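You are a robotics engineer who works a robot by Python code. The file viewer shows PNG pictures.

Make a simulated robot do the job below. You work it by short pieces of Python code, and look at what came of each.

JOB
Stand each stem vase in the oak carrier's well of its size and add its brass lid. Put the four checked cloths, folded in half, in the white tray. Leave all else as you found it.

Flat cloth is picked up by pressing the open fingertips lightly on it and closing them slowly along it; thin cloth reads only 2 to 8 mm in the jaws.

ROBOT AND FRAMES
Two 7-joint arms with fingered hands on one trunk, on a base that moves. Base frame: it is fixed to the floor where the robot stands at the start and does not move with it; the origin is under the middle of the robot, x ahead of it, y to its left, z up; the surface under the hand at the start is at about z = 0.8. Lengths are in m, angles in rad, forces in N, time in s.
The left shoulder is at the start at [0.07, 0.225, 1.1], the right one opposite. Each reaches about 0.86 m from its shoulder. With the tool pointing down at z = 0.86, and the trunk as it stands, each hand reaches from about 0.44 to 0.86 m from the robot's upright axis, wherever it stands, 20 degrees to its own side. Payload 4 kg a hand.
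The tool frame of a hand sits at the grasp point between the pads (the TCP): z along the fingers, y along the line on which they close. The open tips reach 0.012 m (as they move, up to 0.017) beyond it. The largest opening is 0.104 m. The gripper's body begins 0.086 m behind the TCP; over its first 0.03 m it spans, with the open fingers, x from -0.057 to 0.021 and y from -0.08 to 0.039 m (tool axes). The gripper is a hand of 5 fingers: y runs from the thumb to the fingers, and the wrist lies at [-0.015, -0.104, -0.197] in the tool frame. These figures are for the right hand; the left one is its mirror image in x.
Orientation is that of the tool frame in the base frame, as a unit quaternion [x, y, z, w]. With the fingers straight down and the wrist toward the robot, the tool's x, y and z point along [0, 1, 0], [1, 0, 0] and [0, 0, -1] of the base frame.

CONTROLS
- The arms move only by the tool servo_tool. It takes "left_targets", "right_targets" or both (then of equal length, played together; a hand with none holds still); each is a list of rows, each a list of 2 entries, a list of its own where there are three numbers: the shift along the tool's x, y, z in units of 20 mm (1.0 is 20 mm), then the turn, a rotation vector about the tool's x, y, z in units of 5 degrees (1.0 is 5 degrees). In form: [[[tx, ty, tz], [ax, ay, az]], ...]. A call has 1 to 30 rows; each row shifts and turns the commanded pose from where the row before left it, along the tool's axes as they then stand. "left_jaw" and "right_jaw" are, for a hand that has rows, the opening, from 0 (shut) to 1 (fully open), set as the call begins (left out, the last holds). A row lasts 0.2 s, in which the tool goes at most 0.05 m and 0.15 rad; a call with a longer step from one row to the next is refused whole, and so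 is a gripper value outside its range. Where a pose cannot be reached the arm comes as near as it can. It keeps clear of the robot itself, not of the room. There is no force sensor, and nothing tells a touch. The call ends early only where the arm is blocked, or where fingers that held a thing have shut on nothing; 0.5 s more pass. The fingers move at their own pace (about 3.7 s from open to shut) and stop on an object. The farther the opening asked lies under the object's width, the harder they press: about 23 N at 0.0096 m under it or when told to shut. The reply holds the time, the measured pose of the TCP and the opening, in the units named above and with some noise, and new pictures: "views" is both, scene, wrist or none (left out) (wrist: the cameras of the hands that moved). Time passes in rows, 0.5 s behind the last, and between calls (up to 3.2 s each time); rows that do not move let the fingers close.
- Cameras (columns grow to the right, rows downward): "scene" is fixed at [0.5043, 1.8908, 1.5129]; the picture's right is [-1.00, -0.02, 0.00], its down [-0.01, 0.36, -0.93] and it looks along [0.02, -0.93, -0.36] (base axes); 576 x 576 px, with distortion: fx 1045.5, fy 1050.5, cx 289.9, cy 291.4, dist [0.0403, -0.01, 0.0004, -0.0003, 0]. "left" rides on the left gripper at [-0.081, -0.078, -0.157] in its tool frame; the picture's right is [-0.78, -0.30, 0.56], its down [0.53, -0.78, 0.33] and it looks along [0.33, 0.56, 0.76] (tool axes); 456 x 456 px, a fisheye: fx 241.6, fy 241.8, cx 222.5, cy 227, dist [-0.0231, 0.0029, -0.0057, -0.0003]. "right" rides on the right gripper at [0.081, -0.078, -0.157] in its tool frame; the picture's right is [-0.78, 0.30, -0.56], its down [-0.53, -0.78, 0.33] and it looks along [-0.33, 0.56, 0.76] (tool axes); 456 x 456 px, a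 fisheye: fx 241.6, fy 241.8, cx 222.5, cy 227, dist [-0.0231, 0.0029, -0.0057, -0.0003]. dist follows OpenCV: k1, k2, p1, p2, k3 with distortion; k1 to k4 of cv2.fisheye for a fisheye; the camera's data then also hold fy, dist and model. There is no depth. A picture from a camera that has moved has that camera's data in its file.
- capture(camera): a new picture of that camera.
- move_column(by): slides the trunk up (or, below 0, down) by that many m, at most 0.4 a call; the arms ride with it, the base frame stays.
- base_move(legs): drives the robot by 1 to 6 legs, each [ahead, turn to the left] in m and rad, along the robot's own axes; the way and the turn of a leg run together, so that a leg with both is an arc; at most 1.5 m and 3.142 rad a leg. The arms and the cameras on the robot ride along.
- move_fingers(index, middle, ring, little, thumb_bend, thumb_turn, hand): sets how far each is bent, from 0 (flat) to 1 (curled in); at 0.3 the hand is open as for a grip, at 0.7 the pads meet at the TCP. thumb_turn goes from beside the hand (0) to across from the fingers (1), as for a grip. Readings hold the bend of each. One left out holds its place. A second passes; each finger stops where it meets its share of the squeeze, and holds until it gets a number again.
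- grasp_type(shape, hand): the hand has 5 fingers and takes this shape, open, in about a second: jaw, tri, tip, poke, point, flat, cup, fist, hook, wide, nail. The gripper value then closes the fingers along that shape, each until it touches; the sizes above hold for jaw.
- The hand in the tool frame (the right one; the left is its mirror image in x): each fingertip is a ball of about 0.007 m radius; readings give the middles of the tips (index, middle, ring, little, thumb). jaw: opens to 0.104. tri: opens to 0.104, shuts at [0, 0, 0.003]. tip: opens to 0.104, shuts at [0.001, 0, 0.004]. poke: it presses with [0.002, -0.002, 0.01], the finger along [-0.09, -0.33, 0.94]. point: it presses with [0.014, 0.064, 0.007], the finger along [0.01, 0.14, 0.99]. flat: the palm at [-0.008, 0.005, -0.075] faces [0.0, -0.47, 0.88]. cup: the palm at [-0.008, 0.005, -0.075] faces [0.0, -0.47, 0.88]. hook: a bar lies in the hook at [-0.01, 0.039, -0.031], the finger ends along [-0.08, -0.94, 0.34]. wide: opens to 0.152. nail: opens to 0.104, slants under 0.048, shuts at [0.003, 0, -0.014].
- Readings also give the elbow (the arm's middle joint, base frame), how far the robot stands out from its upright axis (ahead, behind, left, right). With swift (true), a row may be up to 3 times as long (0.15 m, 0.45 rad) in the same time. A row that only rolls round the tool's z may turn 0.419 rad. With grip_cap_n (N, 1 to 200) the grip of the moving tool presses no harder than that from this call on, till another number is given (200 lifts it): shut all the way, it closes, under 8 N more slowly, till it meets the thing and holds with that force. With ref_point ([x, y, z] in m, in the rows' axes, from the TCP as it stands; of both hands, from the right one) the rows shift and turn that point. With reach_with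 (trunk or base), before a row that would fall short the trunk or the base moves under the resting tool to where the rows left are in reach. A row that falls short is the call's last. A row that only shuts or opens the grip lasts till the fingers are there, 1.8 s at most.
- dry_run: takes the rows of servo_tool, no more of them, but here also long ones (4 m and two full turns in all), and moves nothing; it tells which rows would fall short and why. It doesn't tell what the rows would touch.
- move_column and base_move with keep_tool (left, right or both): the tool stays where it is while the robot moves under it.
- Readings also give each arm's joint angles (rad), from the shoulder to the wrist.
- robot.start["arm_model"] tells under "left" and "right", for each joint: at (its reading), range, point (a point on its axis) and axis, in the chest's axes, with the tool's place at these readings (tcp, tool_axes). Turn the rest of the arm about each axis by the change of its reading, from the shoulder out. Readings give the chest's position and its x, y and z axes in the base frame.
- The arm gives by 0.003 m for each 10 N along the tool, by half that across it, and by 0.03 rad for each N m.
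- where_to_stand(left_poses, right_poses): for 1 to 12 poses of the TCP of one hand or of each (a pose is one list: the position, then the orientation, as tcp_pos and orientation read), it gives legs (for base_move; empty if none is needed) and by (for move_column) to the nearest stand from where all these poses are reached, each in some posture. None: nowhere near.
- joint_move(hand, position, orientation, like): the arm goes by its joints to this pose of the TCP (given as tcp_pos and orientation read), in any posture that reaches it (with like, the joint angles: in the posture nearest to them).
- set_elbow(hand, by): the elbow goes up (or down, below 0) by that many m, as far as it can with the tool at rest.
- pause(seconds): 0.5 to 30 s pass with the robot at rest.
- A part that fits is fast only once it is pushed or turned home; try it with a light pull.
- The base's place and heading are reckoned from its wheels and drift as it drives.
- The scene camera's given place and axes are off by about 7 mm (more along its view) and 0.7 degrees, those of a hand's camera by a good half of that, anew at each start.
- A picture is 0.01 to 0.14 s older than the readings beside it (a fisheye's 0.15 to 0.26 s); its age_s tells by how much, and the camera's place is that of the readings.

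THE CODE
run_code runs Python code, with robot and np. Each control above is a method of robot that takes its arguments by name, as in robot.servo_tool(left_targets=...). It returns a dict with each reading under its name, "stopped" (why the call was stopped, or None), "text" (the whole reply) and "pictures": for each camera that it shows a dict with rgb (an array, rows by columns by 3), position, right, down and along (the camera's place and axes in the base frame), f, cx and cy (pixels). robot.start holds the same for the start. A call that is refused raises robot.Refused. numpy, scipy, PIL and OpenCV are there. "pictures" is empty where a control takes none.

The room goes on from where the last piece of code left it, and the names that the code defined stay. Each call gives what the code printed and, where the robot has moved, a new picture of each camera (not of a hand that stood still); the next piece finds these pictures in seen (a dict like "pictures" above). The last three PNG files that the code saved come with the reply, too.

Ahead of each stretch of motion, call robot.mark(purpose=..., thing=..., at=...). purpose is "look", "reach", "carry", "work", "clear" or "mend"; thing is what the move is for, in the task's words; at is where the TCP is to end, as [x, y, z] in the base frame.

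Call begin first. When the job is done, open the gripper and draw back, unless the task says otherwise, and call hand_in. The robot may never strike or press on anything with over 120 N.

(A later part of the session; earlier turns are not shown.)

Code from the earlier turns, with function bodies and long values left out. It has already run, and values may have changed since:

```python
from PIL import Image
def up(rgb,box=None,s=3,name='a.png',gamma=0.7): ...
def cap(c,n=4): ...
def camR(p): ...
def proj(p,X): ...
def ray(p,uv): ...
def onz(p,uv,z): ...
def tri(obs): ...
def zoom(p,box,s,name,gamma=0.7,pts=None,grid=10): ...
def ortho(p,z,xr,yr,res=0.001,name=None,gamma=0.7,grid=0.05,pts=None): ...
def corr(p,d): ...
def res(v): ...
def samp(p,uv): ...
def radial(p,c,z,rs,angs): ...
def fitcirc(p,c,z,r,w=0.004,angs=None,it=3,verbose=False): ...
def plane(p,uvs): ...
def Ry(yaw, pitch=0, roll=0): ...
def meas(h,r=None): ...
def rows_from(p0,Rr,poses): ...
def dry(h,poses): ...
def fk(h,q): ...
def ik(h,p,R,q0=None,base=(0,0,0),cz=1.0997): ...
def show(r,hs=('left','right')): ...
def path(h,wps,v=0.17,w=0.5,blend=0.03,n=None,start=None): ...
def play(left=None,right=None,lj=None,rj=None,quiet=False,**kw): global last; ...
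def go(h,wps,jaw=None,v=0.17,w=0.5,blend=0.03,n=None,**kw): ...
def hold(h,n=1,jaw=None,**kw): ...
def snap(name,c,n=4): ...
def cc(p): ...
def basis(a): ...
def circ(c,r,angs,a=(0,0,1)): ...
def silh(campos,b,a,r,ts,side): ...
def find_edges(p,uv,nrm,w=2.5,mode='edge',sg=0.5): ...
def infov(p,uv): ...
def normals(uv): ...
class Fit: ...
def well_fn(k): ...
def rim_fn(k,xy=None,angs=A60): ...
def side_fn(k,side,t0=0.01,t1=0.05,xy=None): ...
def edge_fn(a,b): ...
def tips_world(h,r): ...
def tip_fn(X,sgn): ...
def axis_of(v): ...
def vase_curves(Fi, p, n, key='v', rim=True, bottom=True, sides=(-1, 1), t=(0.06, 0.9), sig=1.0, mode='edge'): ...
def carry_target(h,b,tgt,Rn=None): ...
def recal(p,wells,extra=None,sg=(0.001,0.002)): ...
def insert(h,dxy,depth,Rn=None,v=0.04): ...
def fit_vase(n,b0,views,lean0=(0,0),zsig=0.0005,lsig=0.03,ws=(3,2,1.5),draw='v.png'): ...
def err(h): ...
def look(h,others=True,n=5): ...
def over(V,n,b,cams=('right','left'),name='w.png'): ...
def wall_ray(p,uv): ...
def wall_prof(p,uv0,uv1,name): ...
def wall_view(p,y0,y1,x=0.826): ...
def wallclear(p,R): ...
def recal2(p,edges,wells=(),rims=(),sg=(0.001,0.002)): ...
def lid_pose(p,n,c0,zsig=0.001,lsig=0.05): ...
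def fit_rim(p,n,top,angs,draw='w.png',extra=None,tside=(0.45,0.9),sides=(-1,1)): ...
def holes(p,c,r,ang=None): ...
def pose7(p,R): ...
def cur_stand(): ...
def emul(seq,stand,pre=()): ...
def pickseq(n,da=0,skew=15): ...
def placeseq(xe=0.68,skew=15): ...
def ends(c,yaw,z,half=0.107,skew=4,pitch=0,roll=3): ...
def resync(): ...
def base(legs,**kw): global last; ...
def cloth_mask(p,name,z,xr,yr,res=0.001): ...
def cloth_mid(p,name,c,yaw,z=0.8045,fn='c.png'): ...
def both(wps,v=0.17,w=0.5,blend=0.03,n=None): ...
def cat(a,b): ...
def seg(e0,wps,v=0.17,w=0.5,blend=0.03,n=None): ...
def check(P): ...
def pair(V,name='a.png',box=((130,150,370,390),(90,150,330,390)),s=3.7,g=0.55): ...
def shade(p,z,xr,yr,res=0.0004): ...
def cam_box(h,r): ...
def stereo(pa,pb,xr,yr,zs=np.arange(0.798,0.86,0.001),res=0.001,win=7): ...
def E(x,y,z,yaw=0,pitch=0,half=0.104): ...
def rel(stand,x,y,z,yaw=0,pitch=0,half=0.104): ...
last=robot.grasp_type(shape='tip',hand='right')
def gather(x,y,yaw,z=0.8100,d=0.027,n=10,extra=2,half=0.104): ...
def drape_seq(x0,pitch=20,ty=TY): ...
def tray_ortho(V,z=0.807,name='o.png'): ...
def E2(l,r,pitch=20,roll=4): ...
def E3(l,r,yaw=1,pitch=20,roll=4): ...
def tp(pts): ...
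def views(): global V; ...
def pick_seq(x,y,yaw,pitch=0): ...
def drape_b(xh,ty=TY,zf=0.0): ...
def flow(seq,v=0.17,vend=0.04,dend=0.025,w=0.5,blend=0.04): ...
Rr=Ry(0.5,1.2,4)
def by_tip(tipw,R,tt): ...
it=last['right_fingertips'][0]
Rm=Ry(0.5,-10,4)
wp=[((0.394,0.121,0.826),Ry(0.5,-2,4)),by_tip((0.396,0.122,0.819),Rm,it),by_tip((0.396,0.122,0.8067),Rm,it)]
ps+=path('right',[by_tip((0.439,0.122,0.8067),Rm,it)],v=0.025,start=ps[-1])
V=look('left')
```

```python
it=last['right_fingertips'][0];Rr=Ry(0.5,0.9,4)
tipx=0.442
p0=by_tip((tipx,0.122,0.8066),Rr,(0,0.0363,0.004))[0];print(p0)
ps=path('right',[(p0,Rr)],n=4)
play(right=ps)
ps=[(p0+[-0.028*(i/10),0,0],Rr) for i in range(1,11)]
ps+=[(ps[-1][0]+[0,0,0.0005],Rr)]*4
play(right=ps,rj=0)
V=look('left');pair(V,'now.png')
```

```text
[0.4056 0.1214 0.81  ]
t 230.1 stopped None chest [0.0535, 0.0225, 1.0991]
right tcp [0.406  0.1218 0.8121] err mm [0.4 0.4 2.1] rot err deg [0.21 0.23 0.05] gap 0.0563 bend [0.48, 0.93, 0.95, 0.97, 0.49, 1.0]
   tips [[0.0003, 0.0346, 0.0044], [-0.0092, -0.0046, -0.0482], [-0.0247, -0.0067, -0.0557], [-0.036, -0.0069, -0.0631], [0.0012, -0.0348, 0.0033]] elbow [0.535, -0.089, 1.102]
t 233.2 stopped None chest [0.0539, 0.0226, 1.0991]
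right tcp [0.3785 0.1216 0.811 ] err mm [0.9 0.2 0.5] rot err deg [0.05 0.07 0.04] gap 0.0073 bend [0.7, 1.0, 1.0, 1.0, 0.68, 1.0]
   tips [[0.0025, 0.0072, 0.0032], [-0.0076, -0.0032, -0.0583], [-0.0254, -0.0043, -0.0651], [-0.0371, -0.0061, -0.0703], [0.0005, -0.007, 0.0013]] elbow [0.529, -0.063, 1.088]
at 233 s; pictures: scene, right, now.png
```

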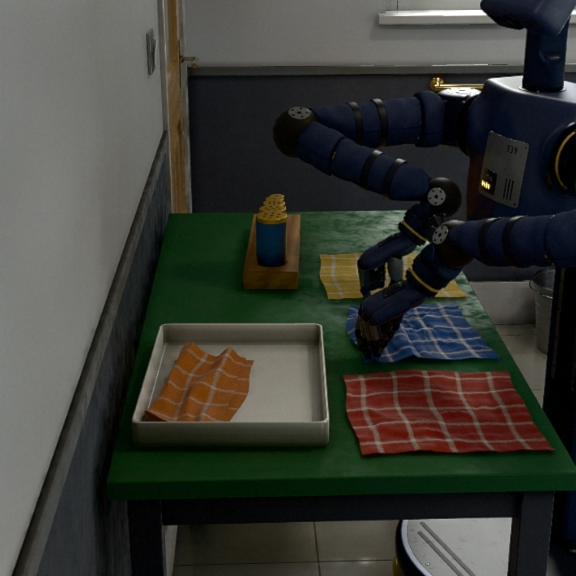

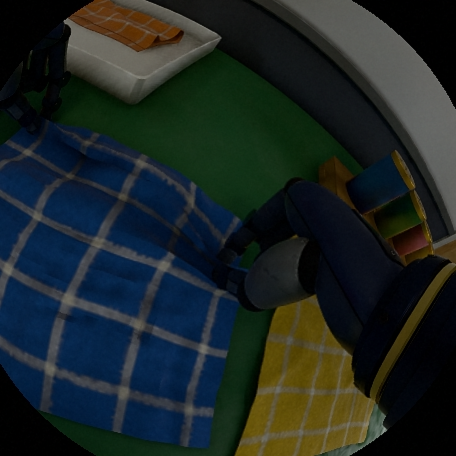

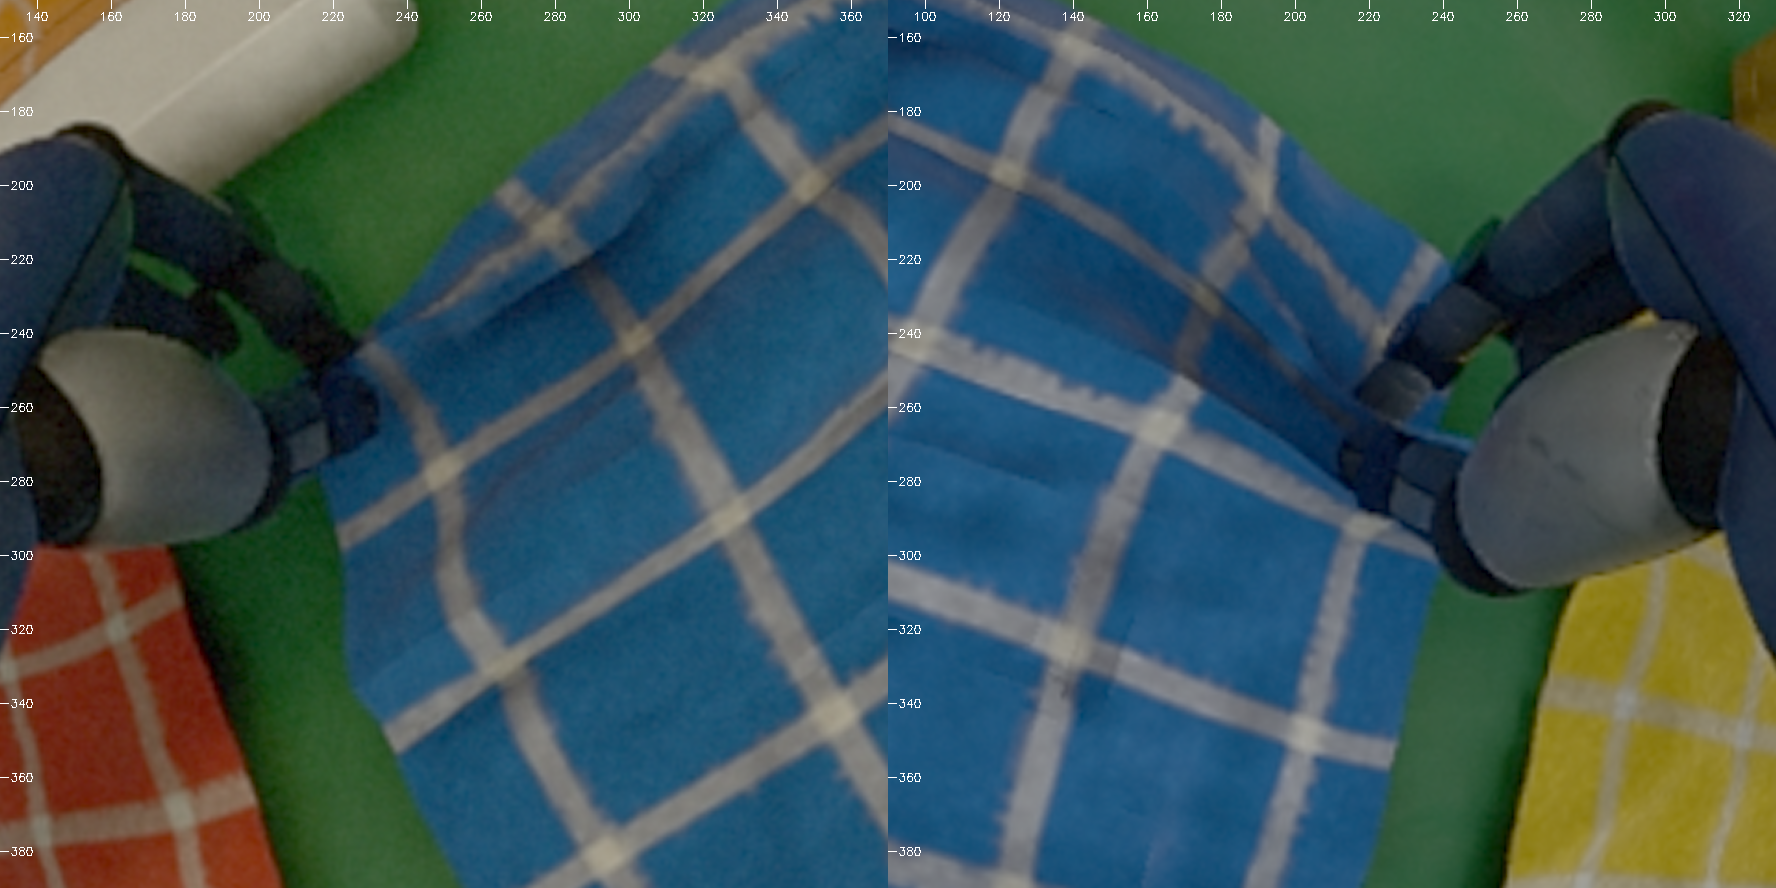

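```python
a=ortho(cc(V['left']),0.806,(0.18,0.48),(0.06,0.38),0.00035,None,0.45,grid=0.02)
b=ortho(cc(V['right']),0.806,(0.18,0.48),(0.06,0.38),0.00035,None,0.45,grid=0.02)
Image.fromarray(np.hstack([a,b])).save('o.png')
zoom(V['scene'],(330,280,510,380),8,'sc.png',0.5,grid=20);
Image.fromarray(np.hstack([zoom(V['left'],(356,80,456,200),8,None,0.45),zoom(V['right'],(160,190,270,310),8,None,0.45)])).save('now.png')
```

```text
at 233 s; pictures: o.png, sc.png, now.png
```

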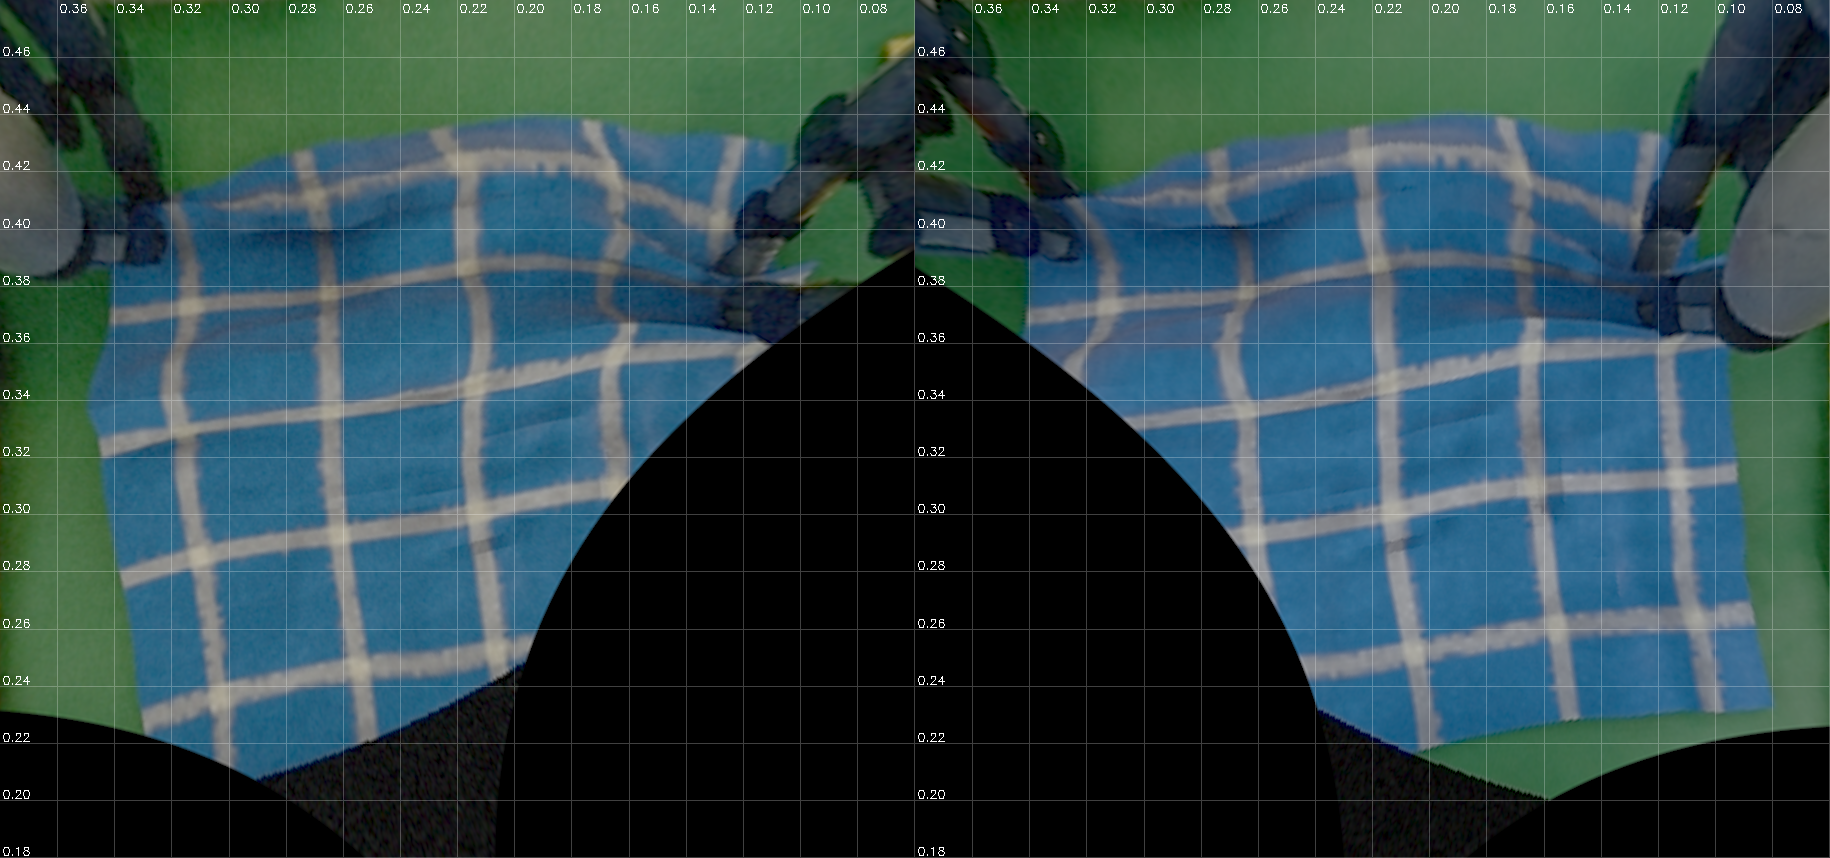

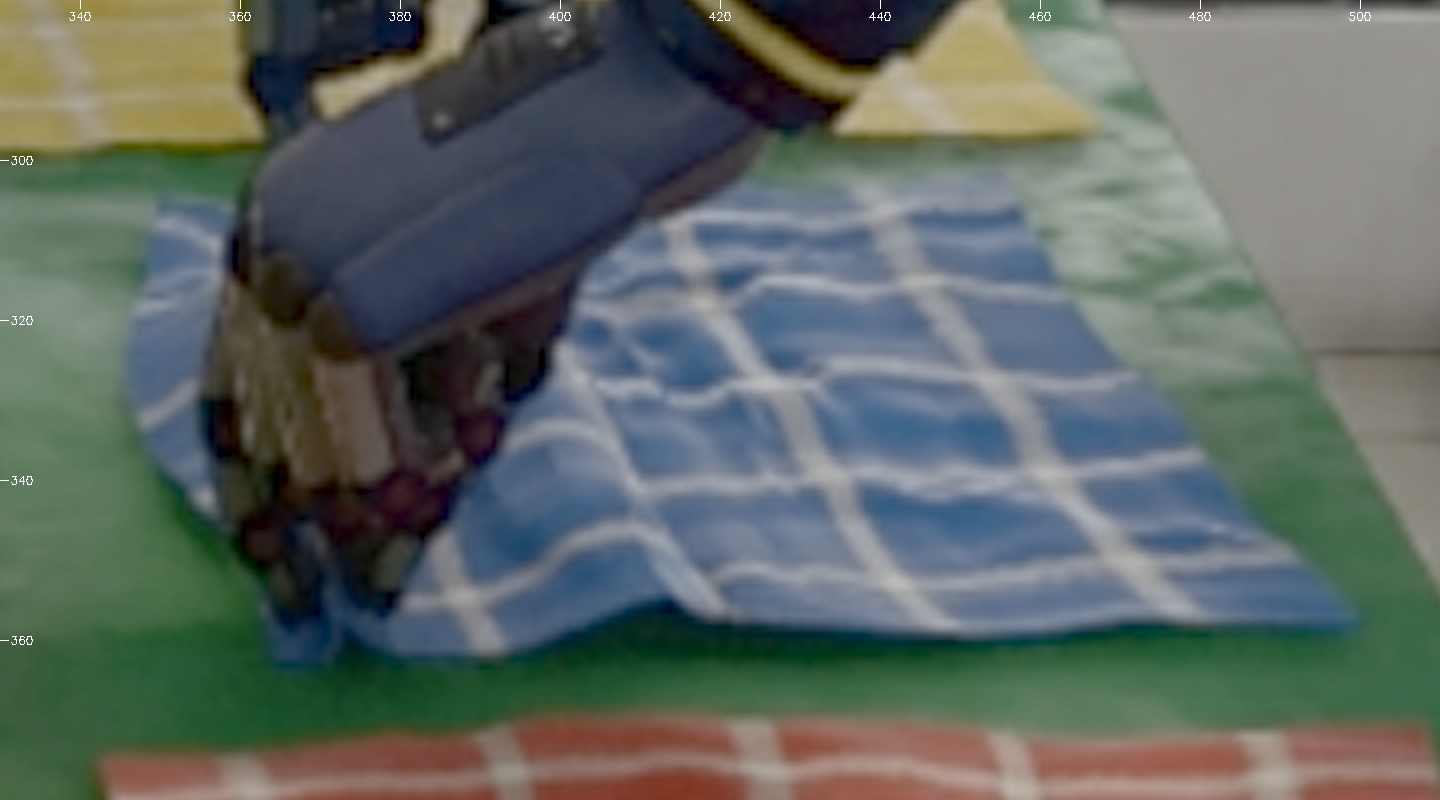

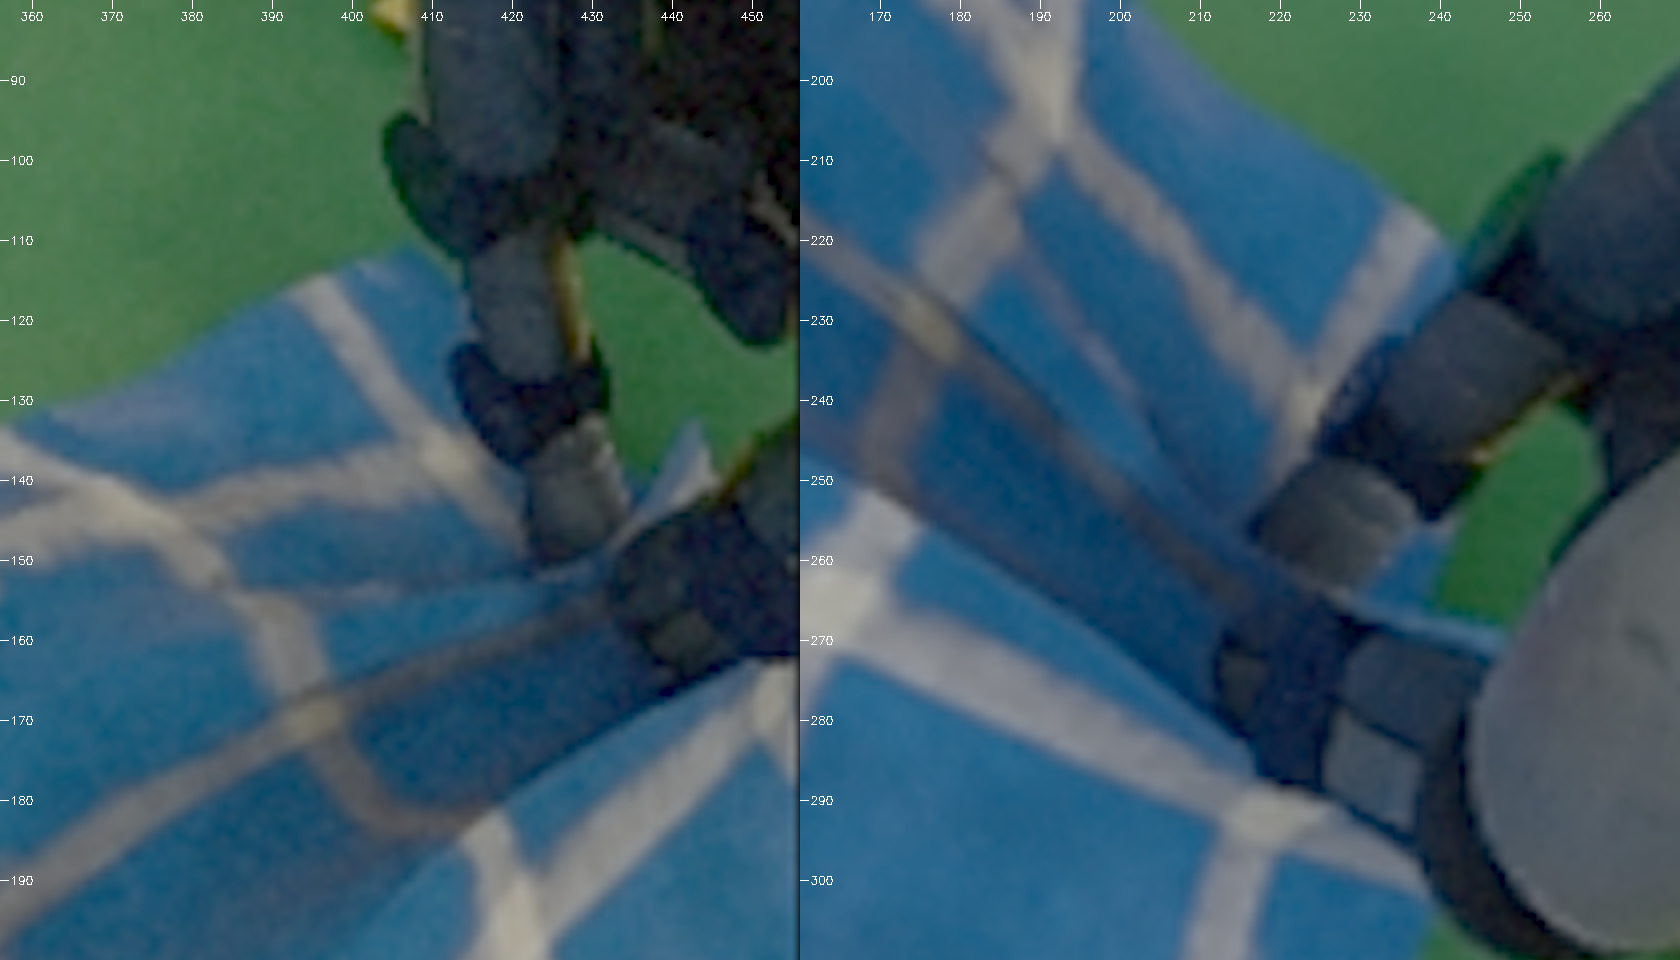

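```python
robot.mark(purpose='carry',thing='blue checked cloth',at=[0.43,0.33,1.07])
seq=[E3((0.384,0.3275,0.85),(0.378,0.1215,0.84),0.5,1),E3((0.385,0.3275,0.95),(0.39,0.1215,0.925),0.5,4),E3((0.43,0.33,1.075),(0.444,0.124,1.045),1,8)]
P=flow(seq,v=0.13,vend=0.03);print(len(P['left']))
if check(P): play(**P)
V=look('left',n=3);pair(V,'now.png',((0,0,456,456),(0,0,456,456)),2.1)
zoom(V['scene'],(240,100,480,380),4,'sc.png',0.55,grid=20);
```

```text
14
t 236.4 stopped None chest [0.0545, 0.0224, 1.0992]
left tcp [0.4307 0.3309 1.074 ] err mm [ 0.7  0.9 -1. ] rot err deg [0.09 0.33 0.25] gap 0.0127 bend [0.59, 1.0, 1.0, 1.0, 0.7, 1.0]
   tips [[-0.0042, 0.0222, 0.0038], [0.0094, -0.0016, -0.0579], [0.0247, -0.0049, -0.0664], [0.0379, -0.005, -0.0709], [-0.0035, 0.0076, 0.0]] elbow [0.073, 0.564, 1.21]
right tcp [0.4456 0.1236 1.0444] err mm [ 1.6 -0.4 -0.6] rot err deg [-0.16  0.02 -0.15] gap 0.0048 bend [0.7, 1.0, 1.0, 1.0, 0.69, 1.0]
   tips [[0.0018, 0.0056, 0.0032], [-0.0076, -0.0032, -0.0583], [-0.0254, -0.0043, -0.0651], [-0.0371, -0.0061, -0.0703], [-0.0016, -0.0055, 0.0009]] elbow [0.472, -0.163, 1.301]
at 238 s; pictures: scene, right, left, now.png, sc.png
```

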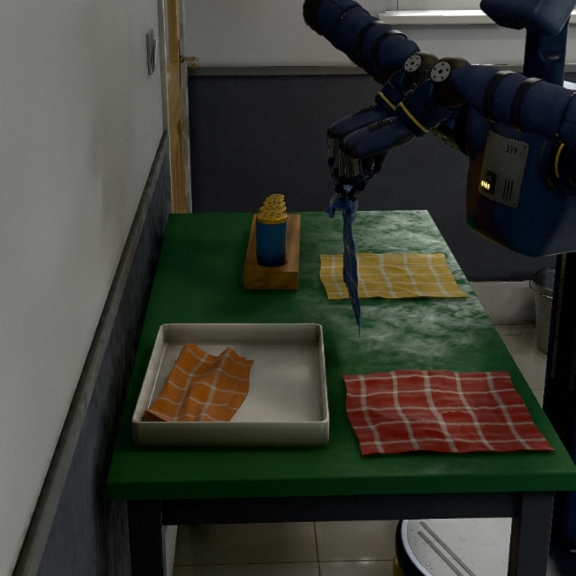

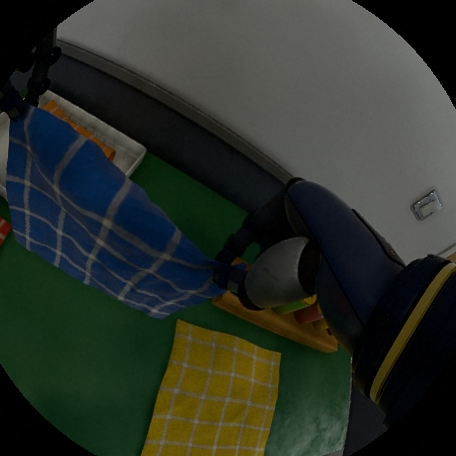

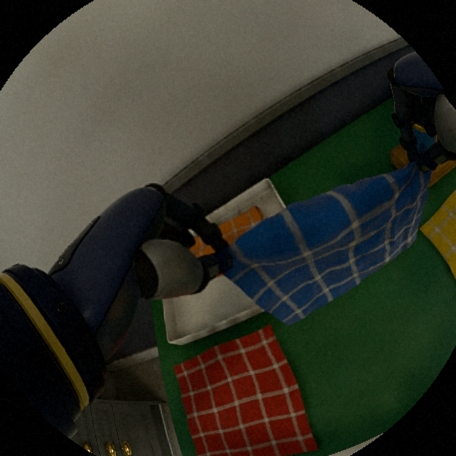

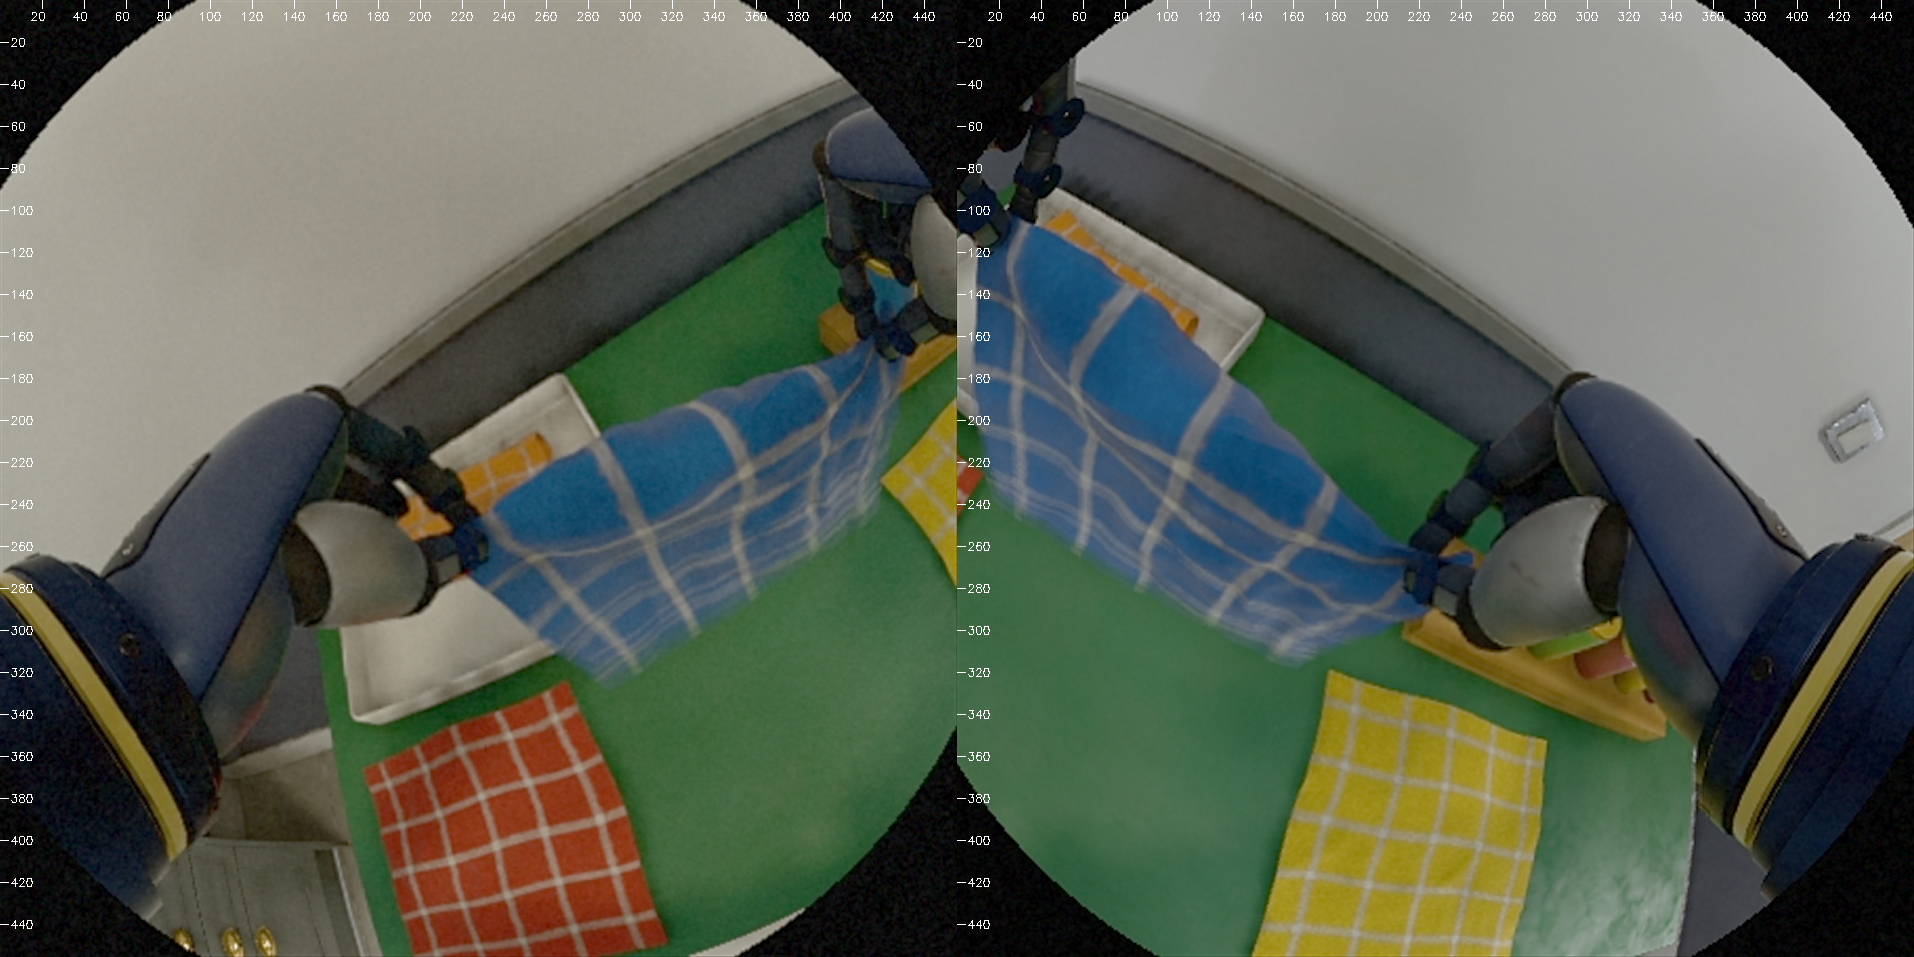

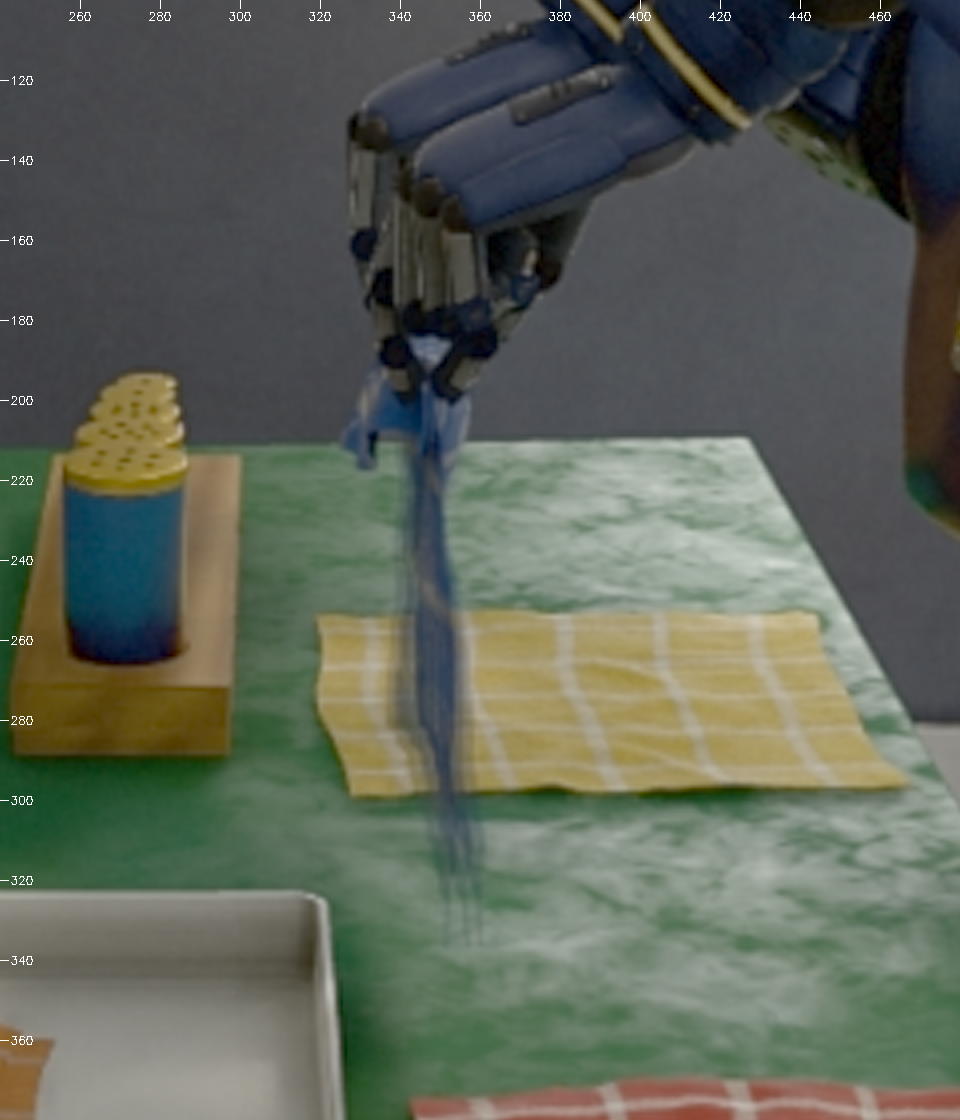

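```python
V=look('left',n=1)
Image.fromarray(np.hstack([zoom(V['left'],(200,130,456,360),3.7,None,0.45,grid=20),zoom(V['right'],(0,100,256,330),3.7,None,0.45,grid=20)])).save('now.png')
zoom(V['scene'],(300,160,400,350),6,'sc.png',0.5,grid=20);
```

```text
at 239 s; pictures: now.png, sc.png
```

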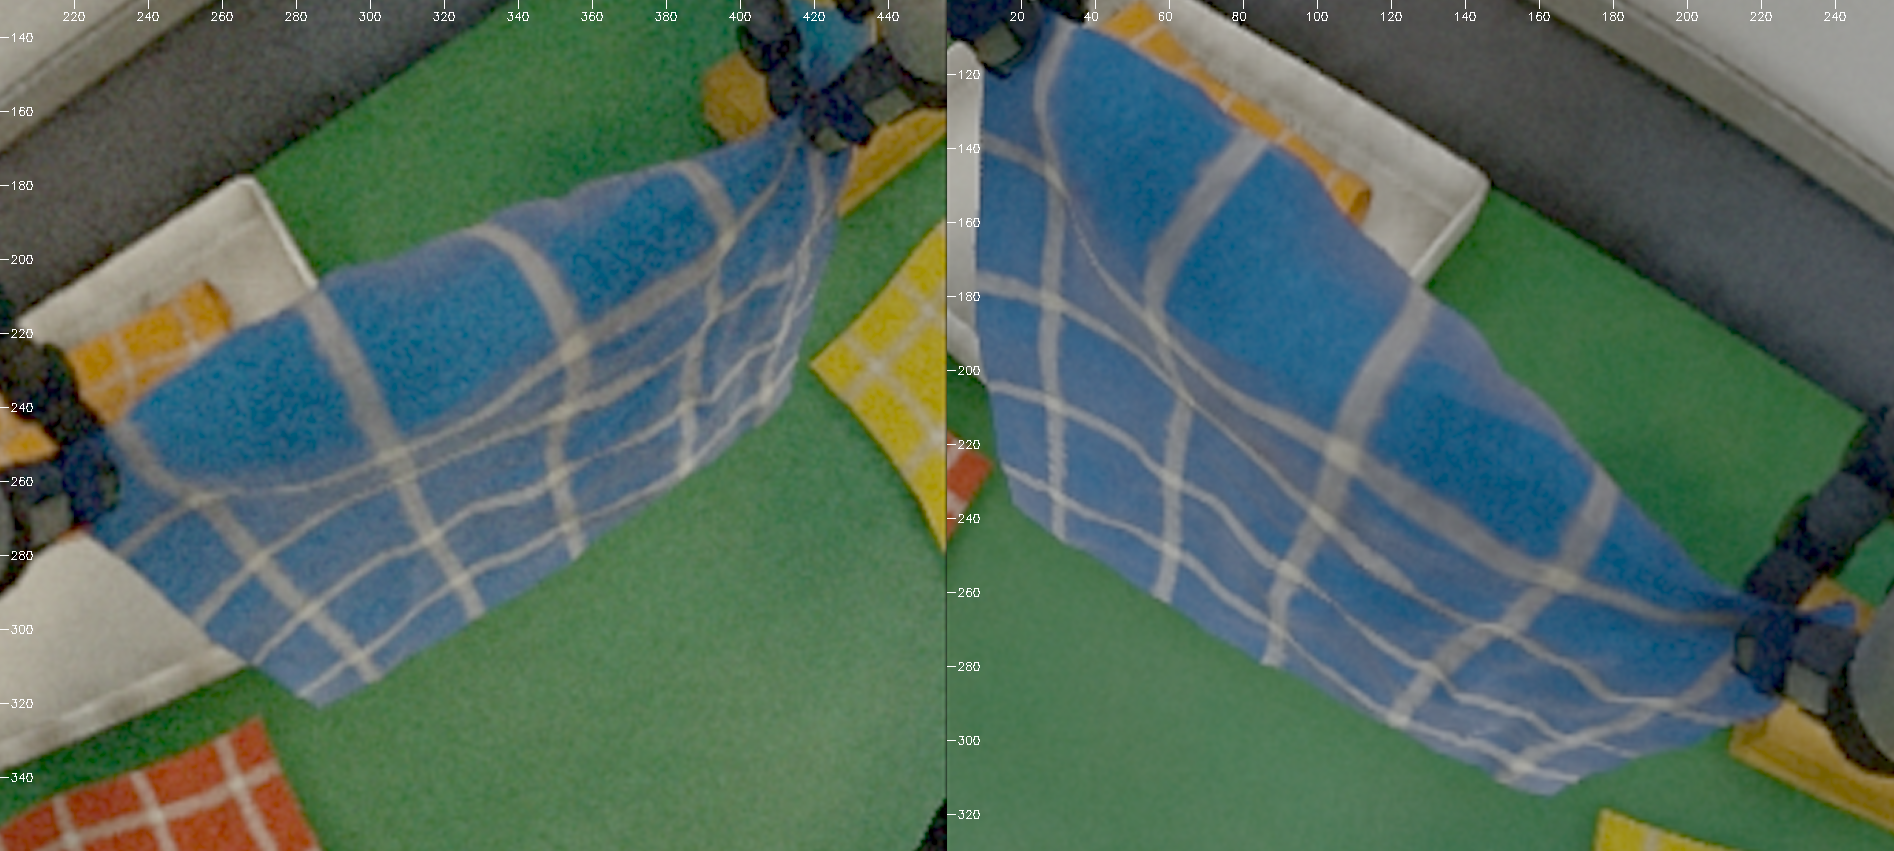

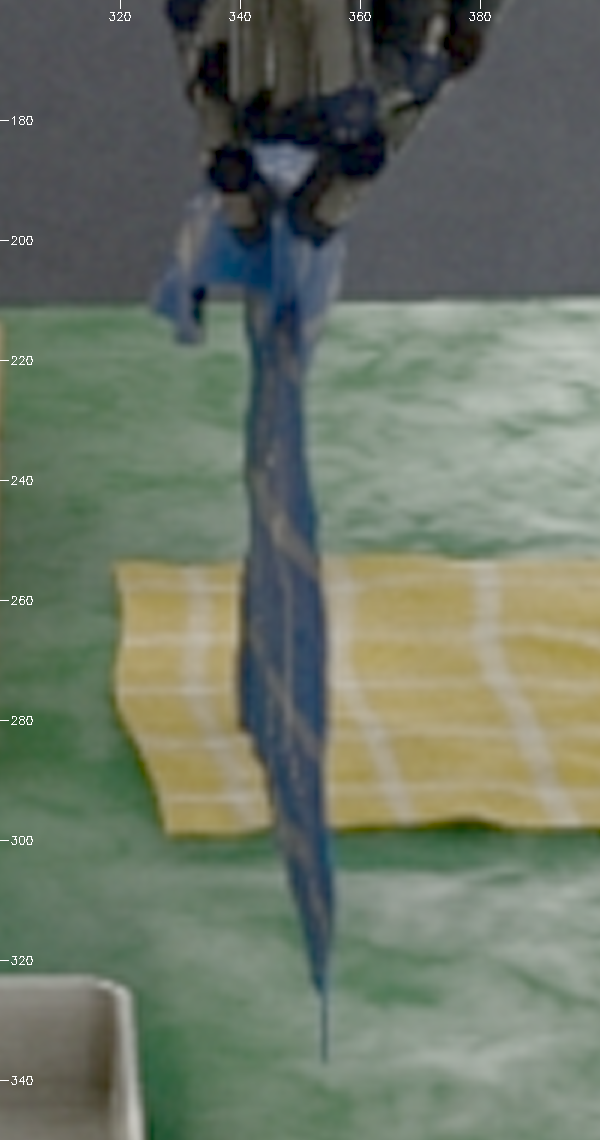

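```python
tp({'hemL':((286,321),(18,236)),'hem1':((302,314),(31,245)),'hem2':((329,297),(59,262)),'hem3':((356,280),(88,279)),'hem4':((385,257),(121,296)),'hem5':((405,243),(150,312))})
print(tri([(cc(V['left']),(286,321)),(cc(V['scene']),(354,337))]))
print(tri([(cc(V['right']),(163,315)),(cc(V['scene']),(340,281))]))
```

```text
hemL [0.4317 0.3546 0.8497] [array([0.1, 0.3]), array([ 0.2, -0.3])]
hem1 [0.4306 0.325  0.8563] [array([-0.2, -0.4]), array([-0.2,  0.4])]
hem2 [0.4377 0.2762 0.8485] [array([-0.1, -0.3]), array([-0.2,  0.3])]
hem3 [0.4399 0.2261 0.8508] [array([-0.1, -0.3]), array([-0.2,  0.3])]
hem4 [0.4348 0.1749 0.8849] [array([0.4, 0.6]), array([ 0.3, -0.7])]
hem5 [0.4443 0.125  0.8534] [array([0.5, 0.9]), array([ 0.4, -1.1])]
(array([0.4323, 0.3543, 0.8509]), [array([-0. , -0.2]), array([0.2, 0.1])])
(array([0.4479, 0.1052, 0.8534]), [array([ 0.1, -0.2]), array([0.2, 0.1])])
at 239 s; pictures: none, as the robot has not moved
```

```python
def EB(x,y,z,pitch,dz=0.03,dx=0.006,yaw=1): return E3((x-dx/2,y+0.103,z),(x+dx/2,y-0.103,z-dz),yaw,pitch)
robot.mark(purpose='carry',thing='blue checked cloth',at=[0.562,0.547,1.003])
YB=0.444
seq=[EB(0.56,0.37,1.082,12),EB(0.64,YB,1.078,15),EB(0.632,YB,1.035,12),EB(0.565,YB,1.003,6)]
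P=flow(seq,v=0.12,vend=0.04,blend=0.035);print(len(P['left']))
if check(P):
    play(**P)
    views()
```

```text
19
t 243.0 stopped None chest [0.0548, 0.0226, 1.0989]
left tcp [0.5637 0.5483 1.0015] err mm [ 1.7  1.3 -1.5] rot err deg [0.13 0.12 0.11] gap 0.0127 bend [0.59, 1.0, 1.0, 1.0, 0.7, 1.0]
   tips [[-0.0042, 0.0222, 0.0038], [0.0083, -0.0029, -0.0591], [0.0247, -0.0049, -0.0664], [0.0379, -0.005, -0.0709], [-0.0035, 0.0076, 0.0]] elbow [0.13, 0.566, 1.152]
right tcp [0.5694 0.3405 0.9714] err mm [ 1.4 -0.5 -1.6] rot err deg [-0.16  0.13 -0.08] gap 0.0048 bend [0.7, 1.0, 1.0, 1.0, 0.69, 1.0]
   tips [[0.0018, 0.0056, 0.0032], [-0.0076, -0.0032, -0.0583], [-0.0254, -0.0043, -0.0651], [-0.0371, -0.0061, -0.0703], [-0.0016, -0.0055, 0.0009]] elbow [0.489, 0.004, 1.185]
at 244 s; pictures: scene, right, left, now.png, sc.png, o.png
```

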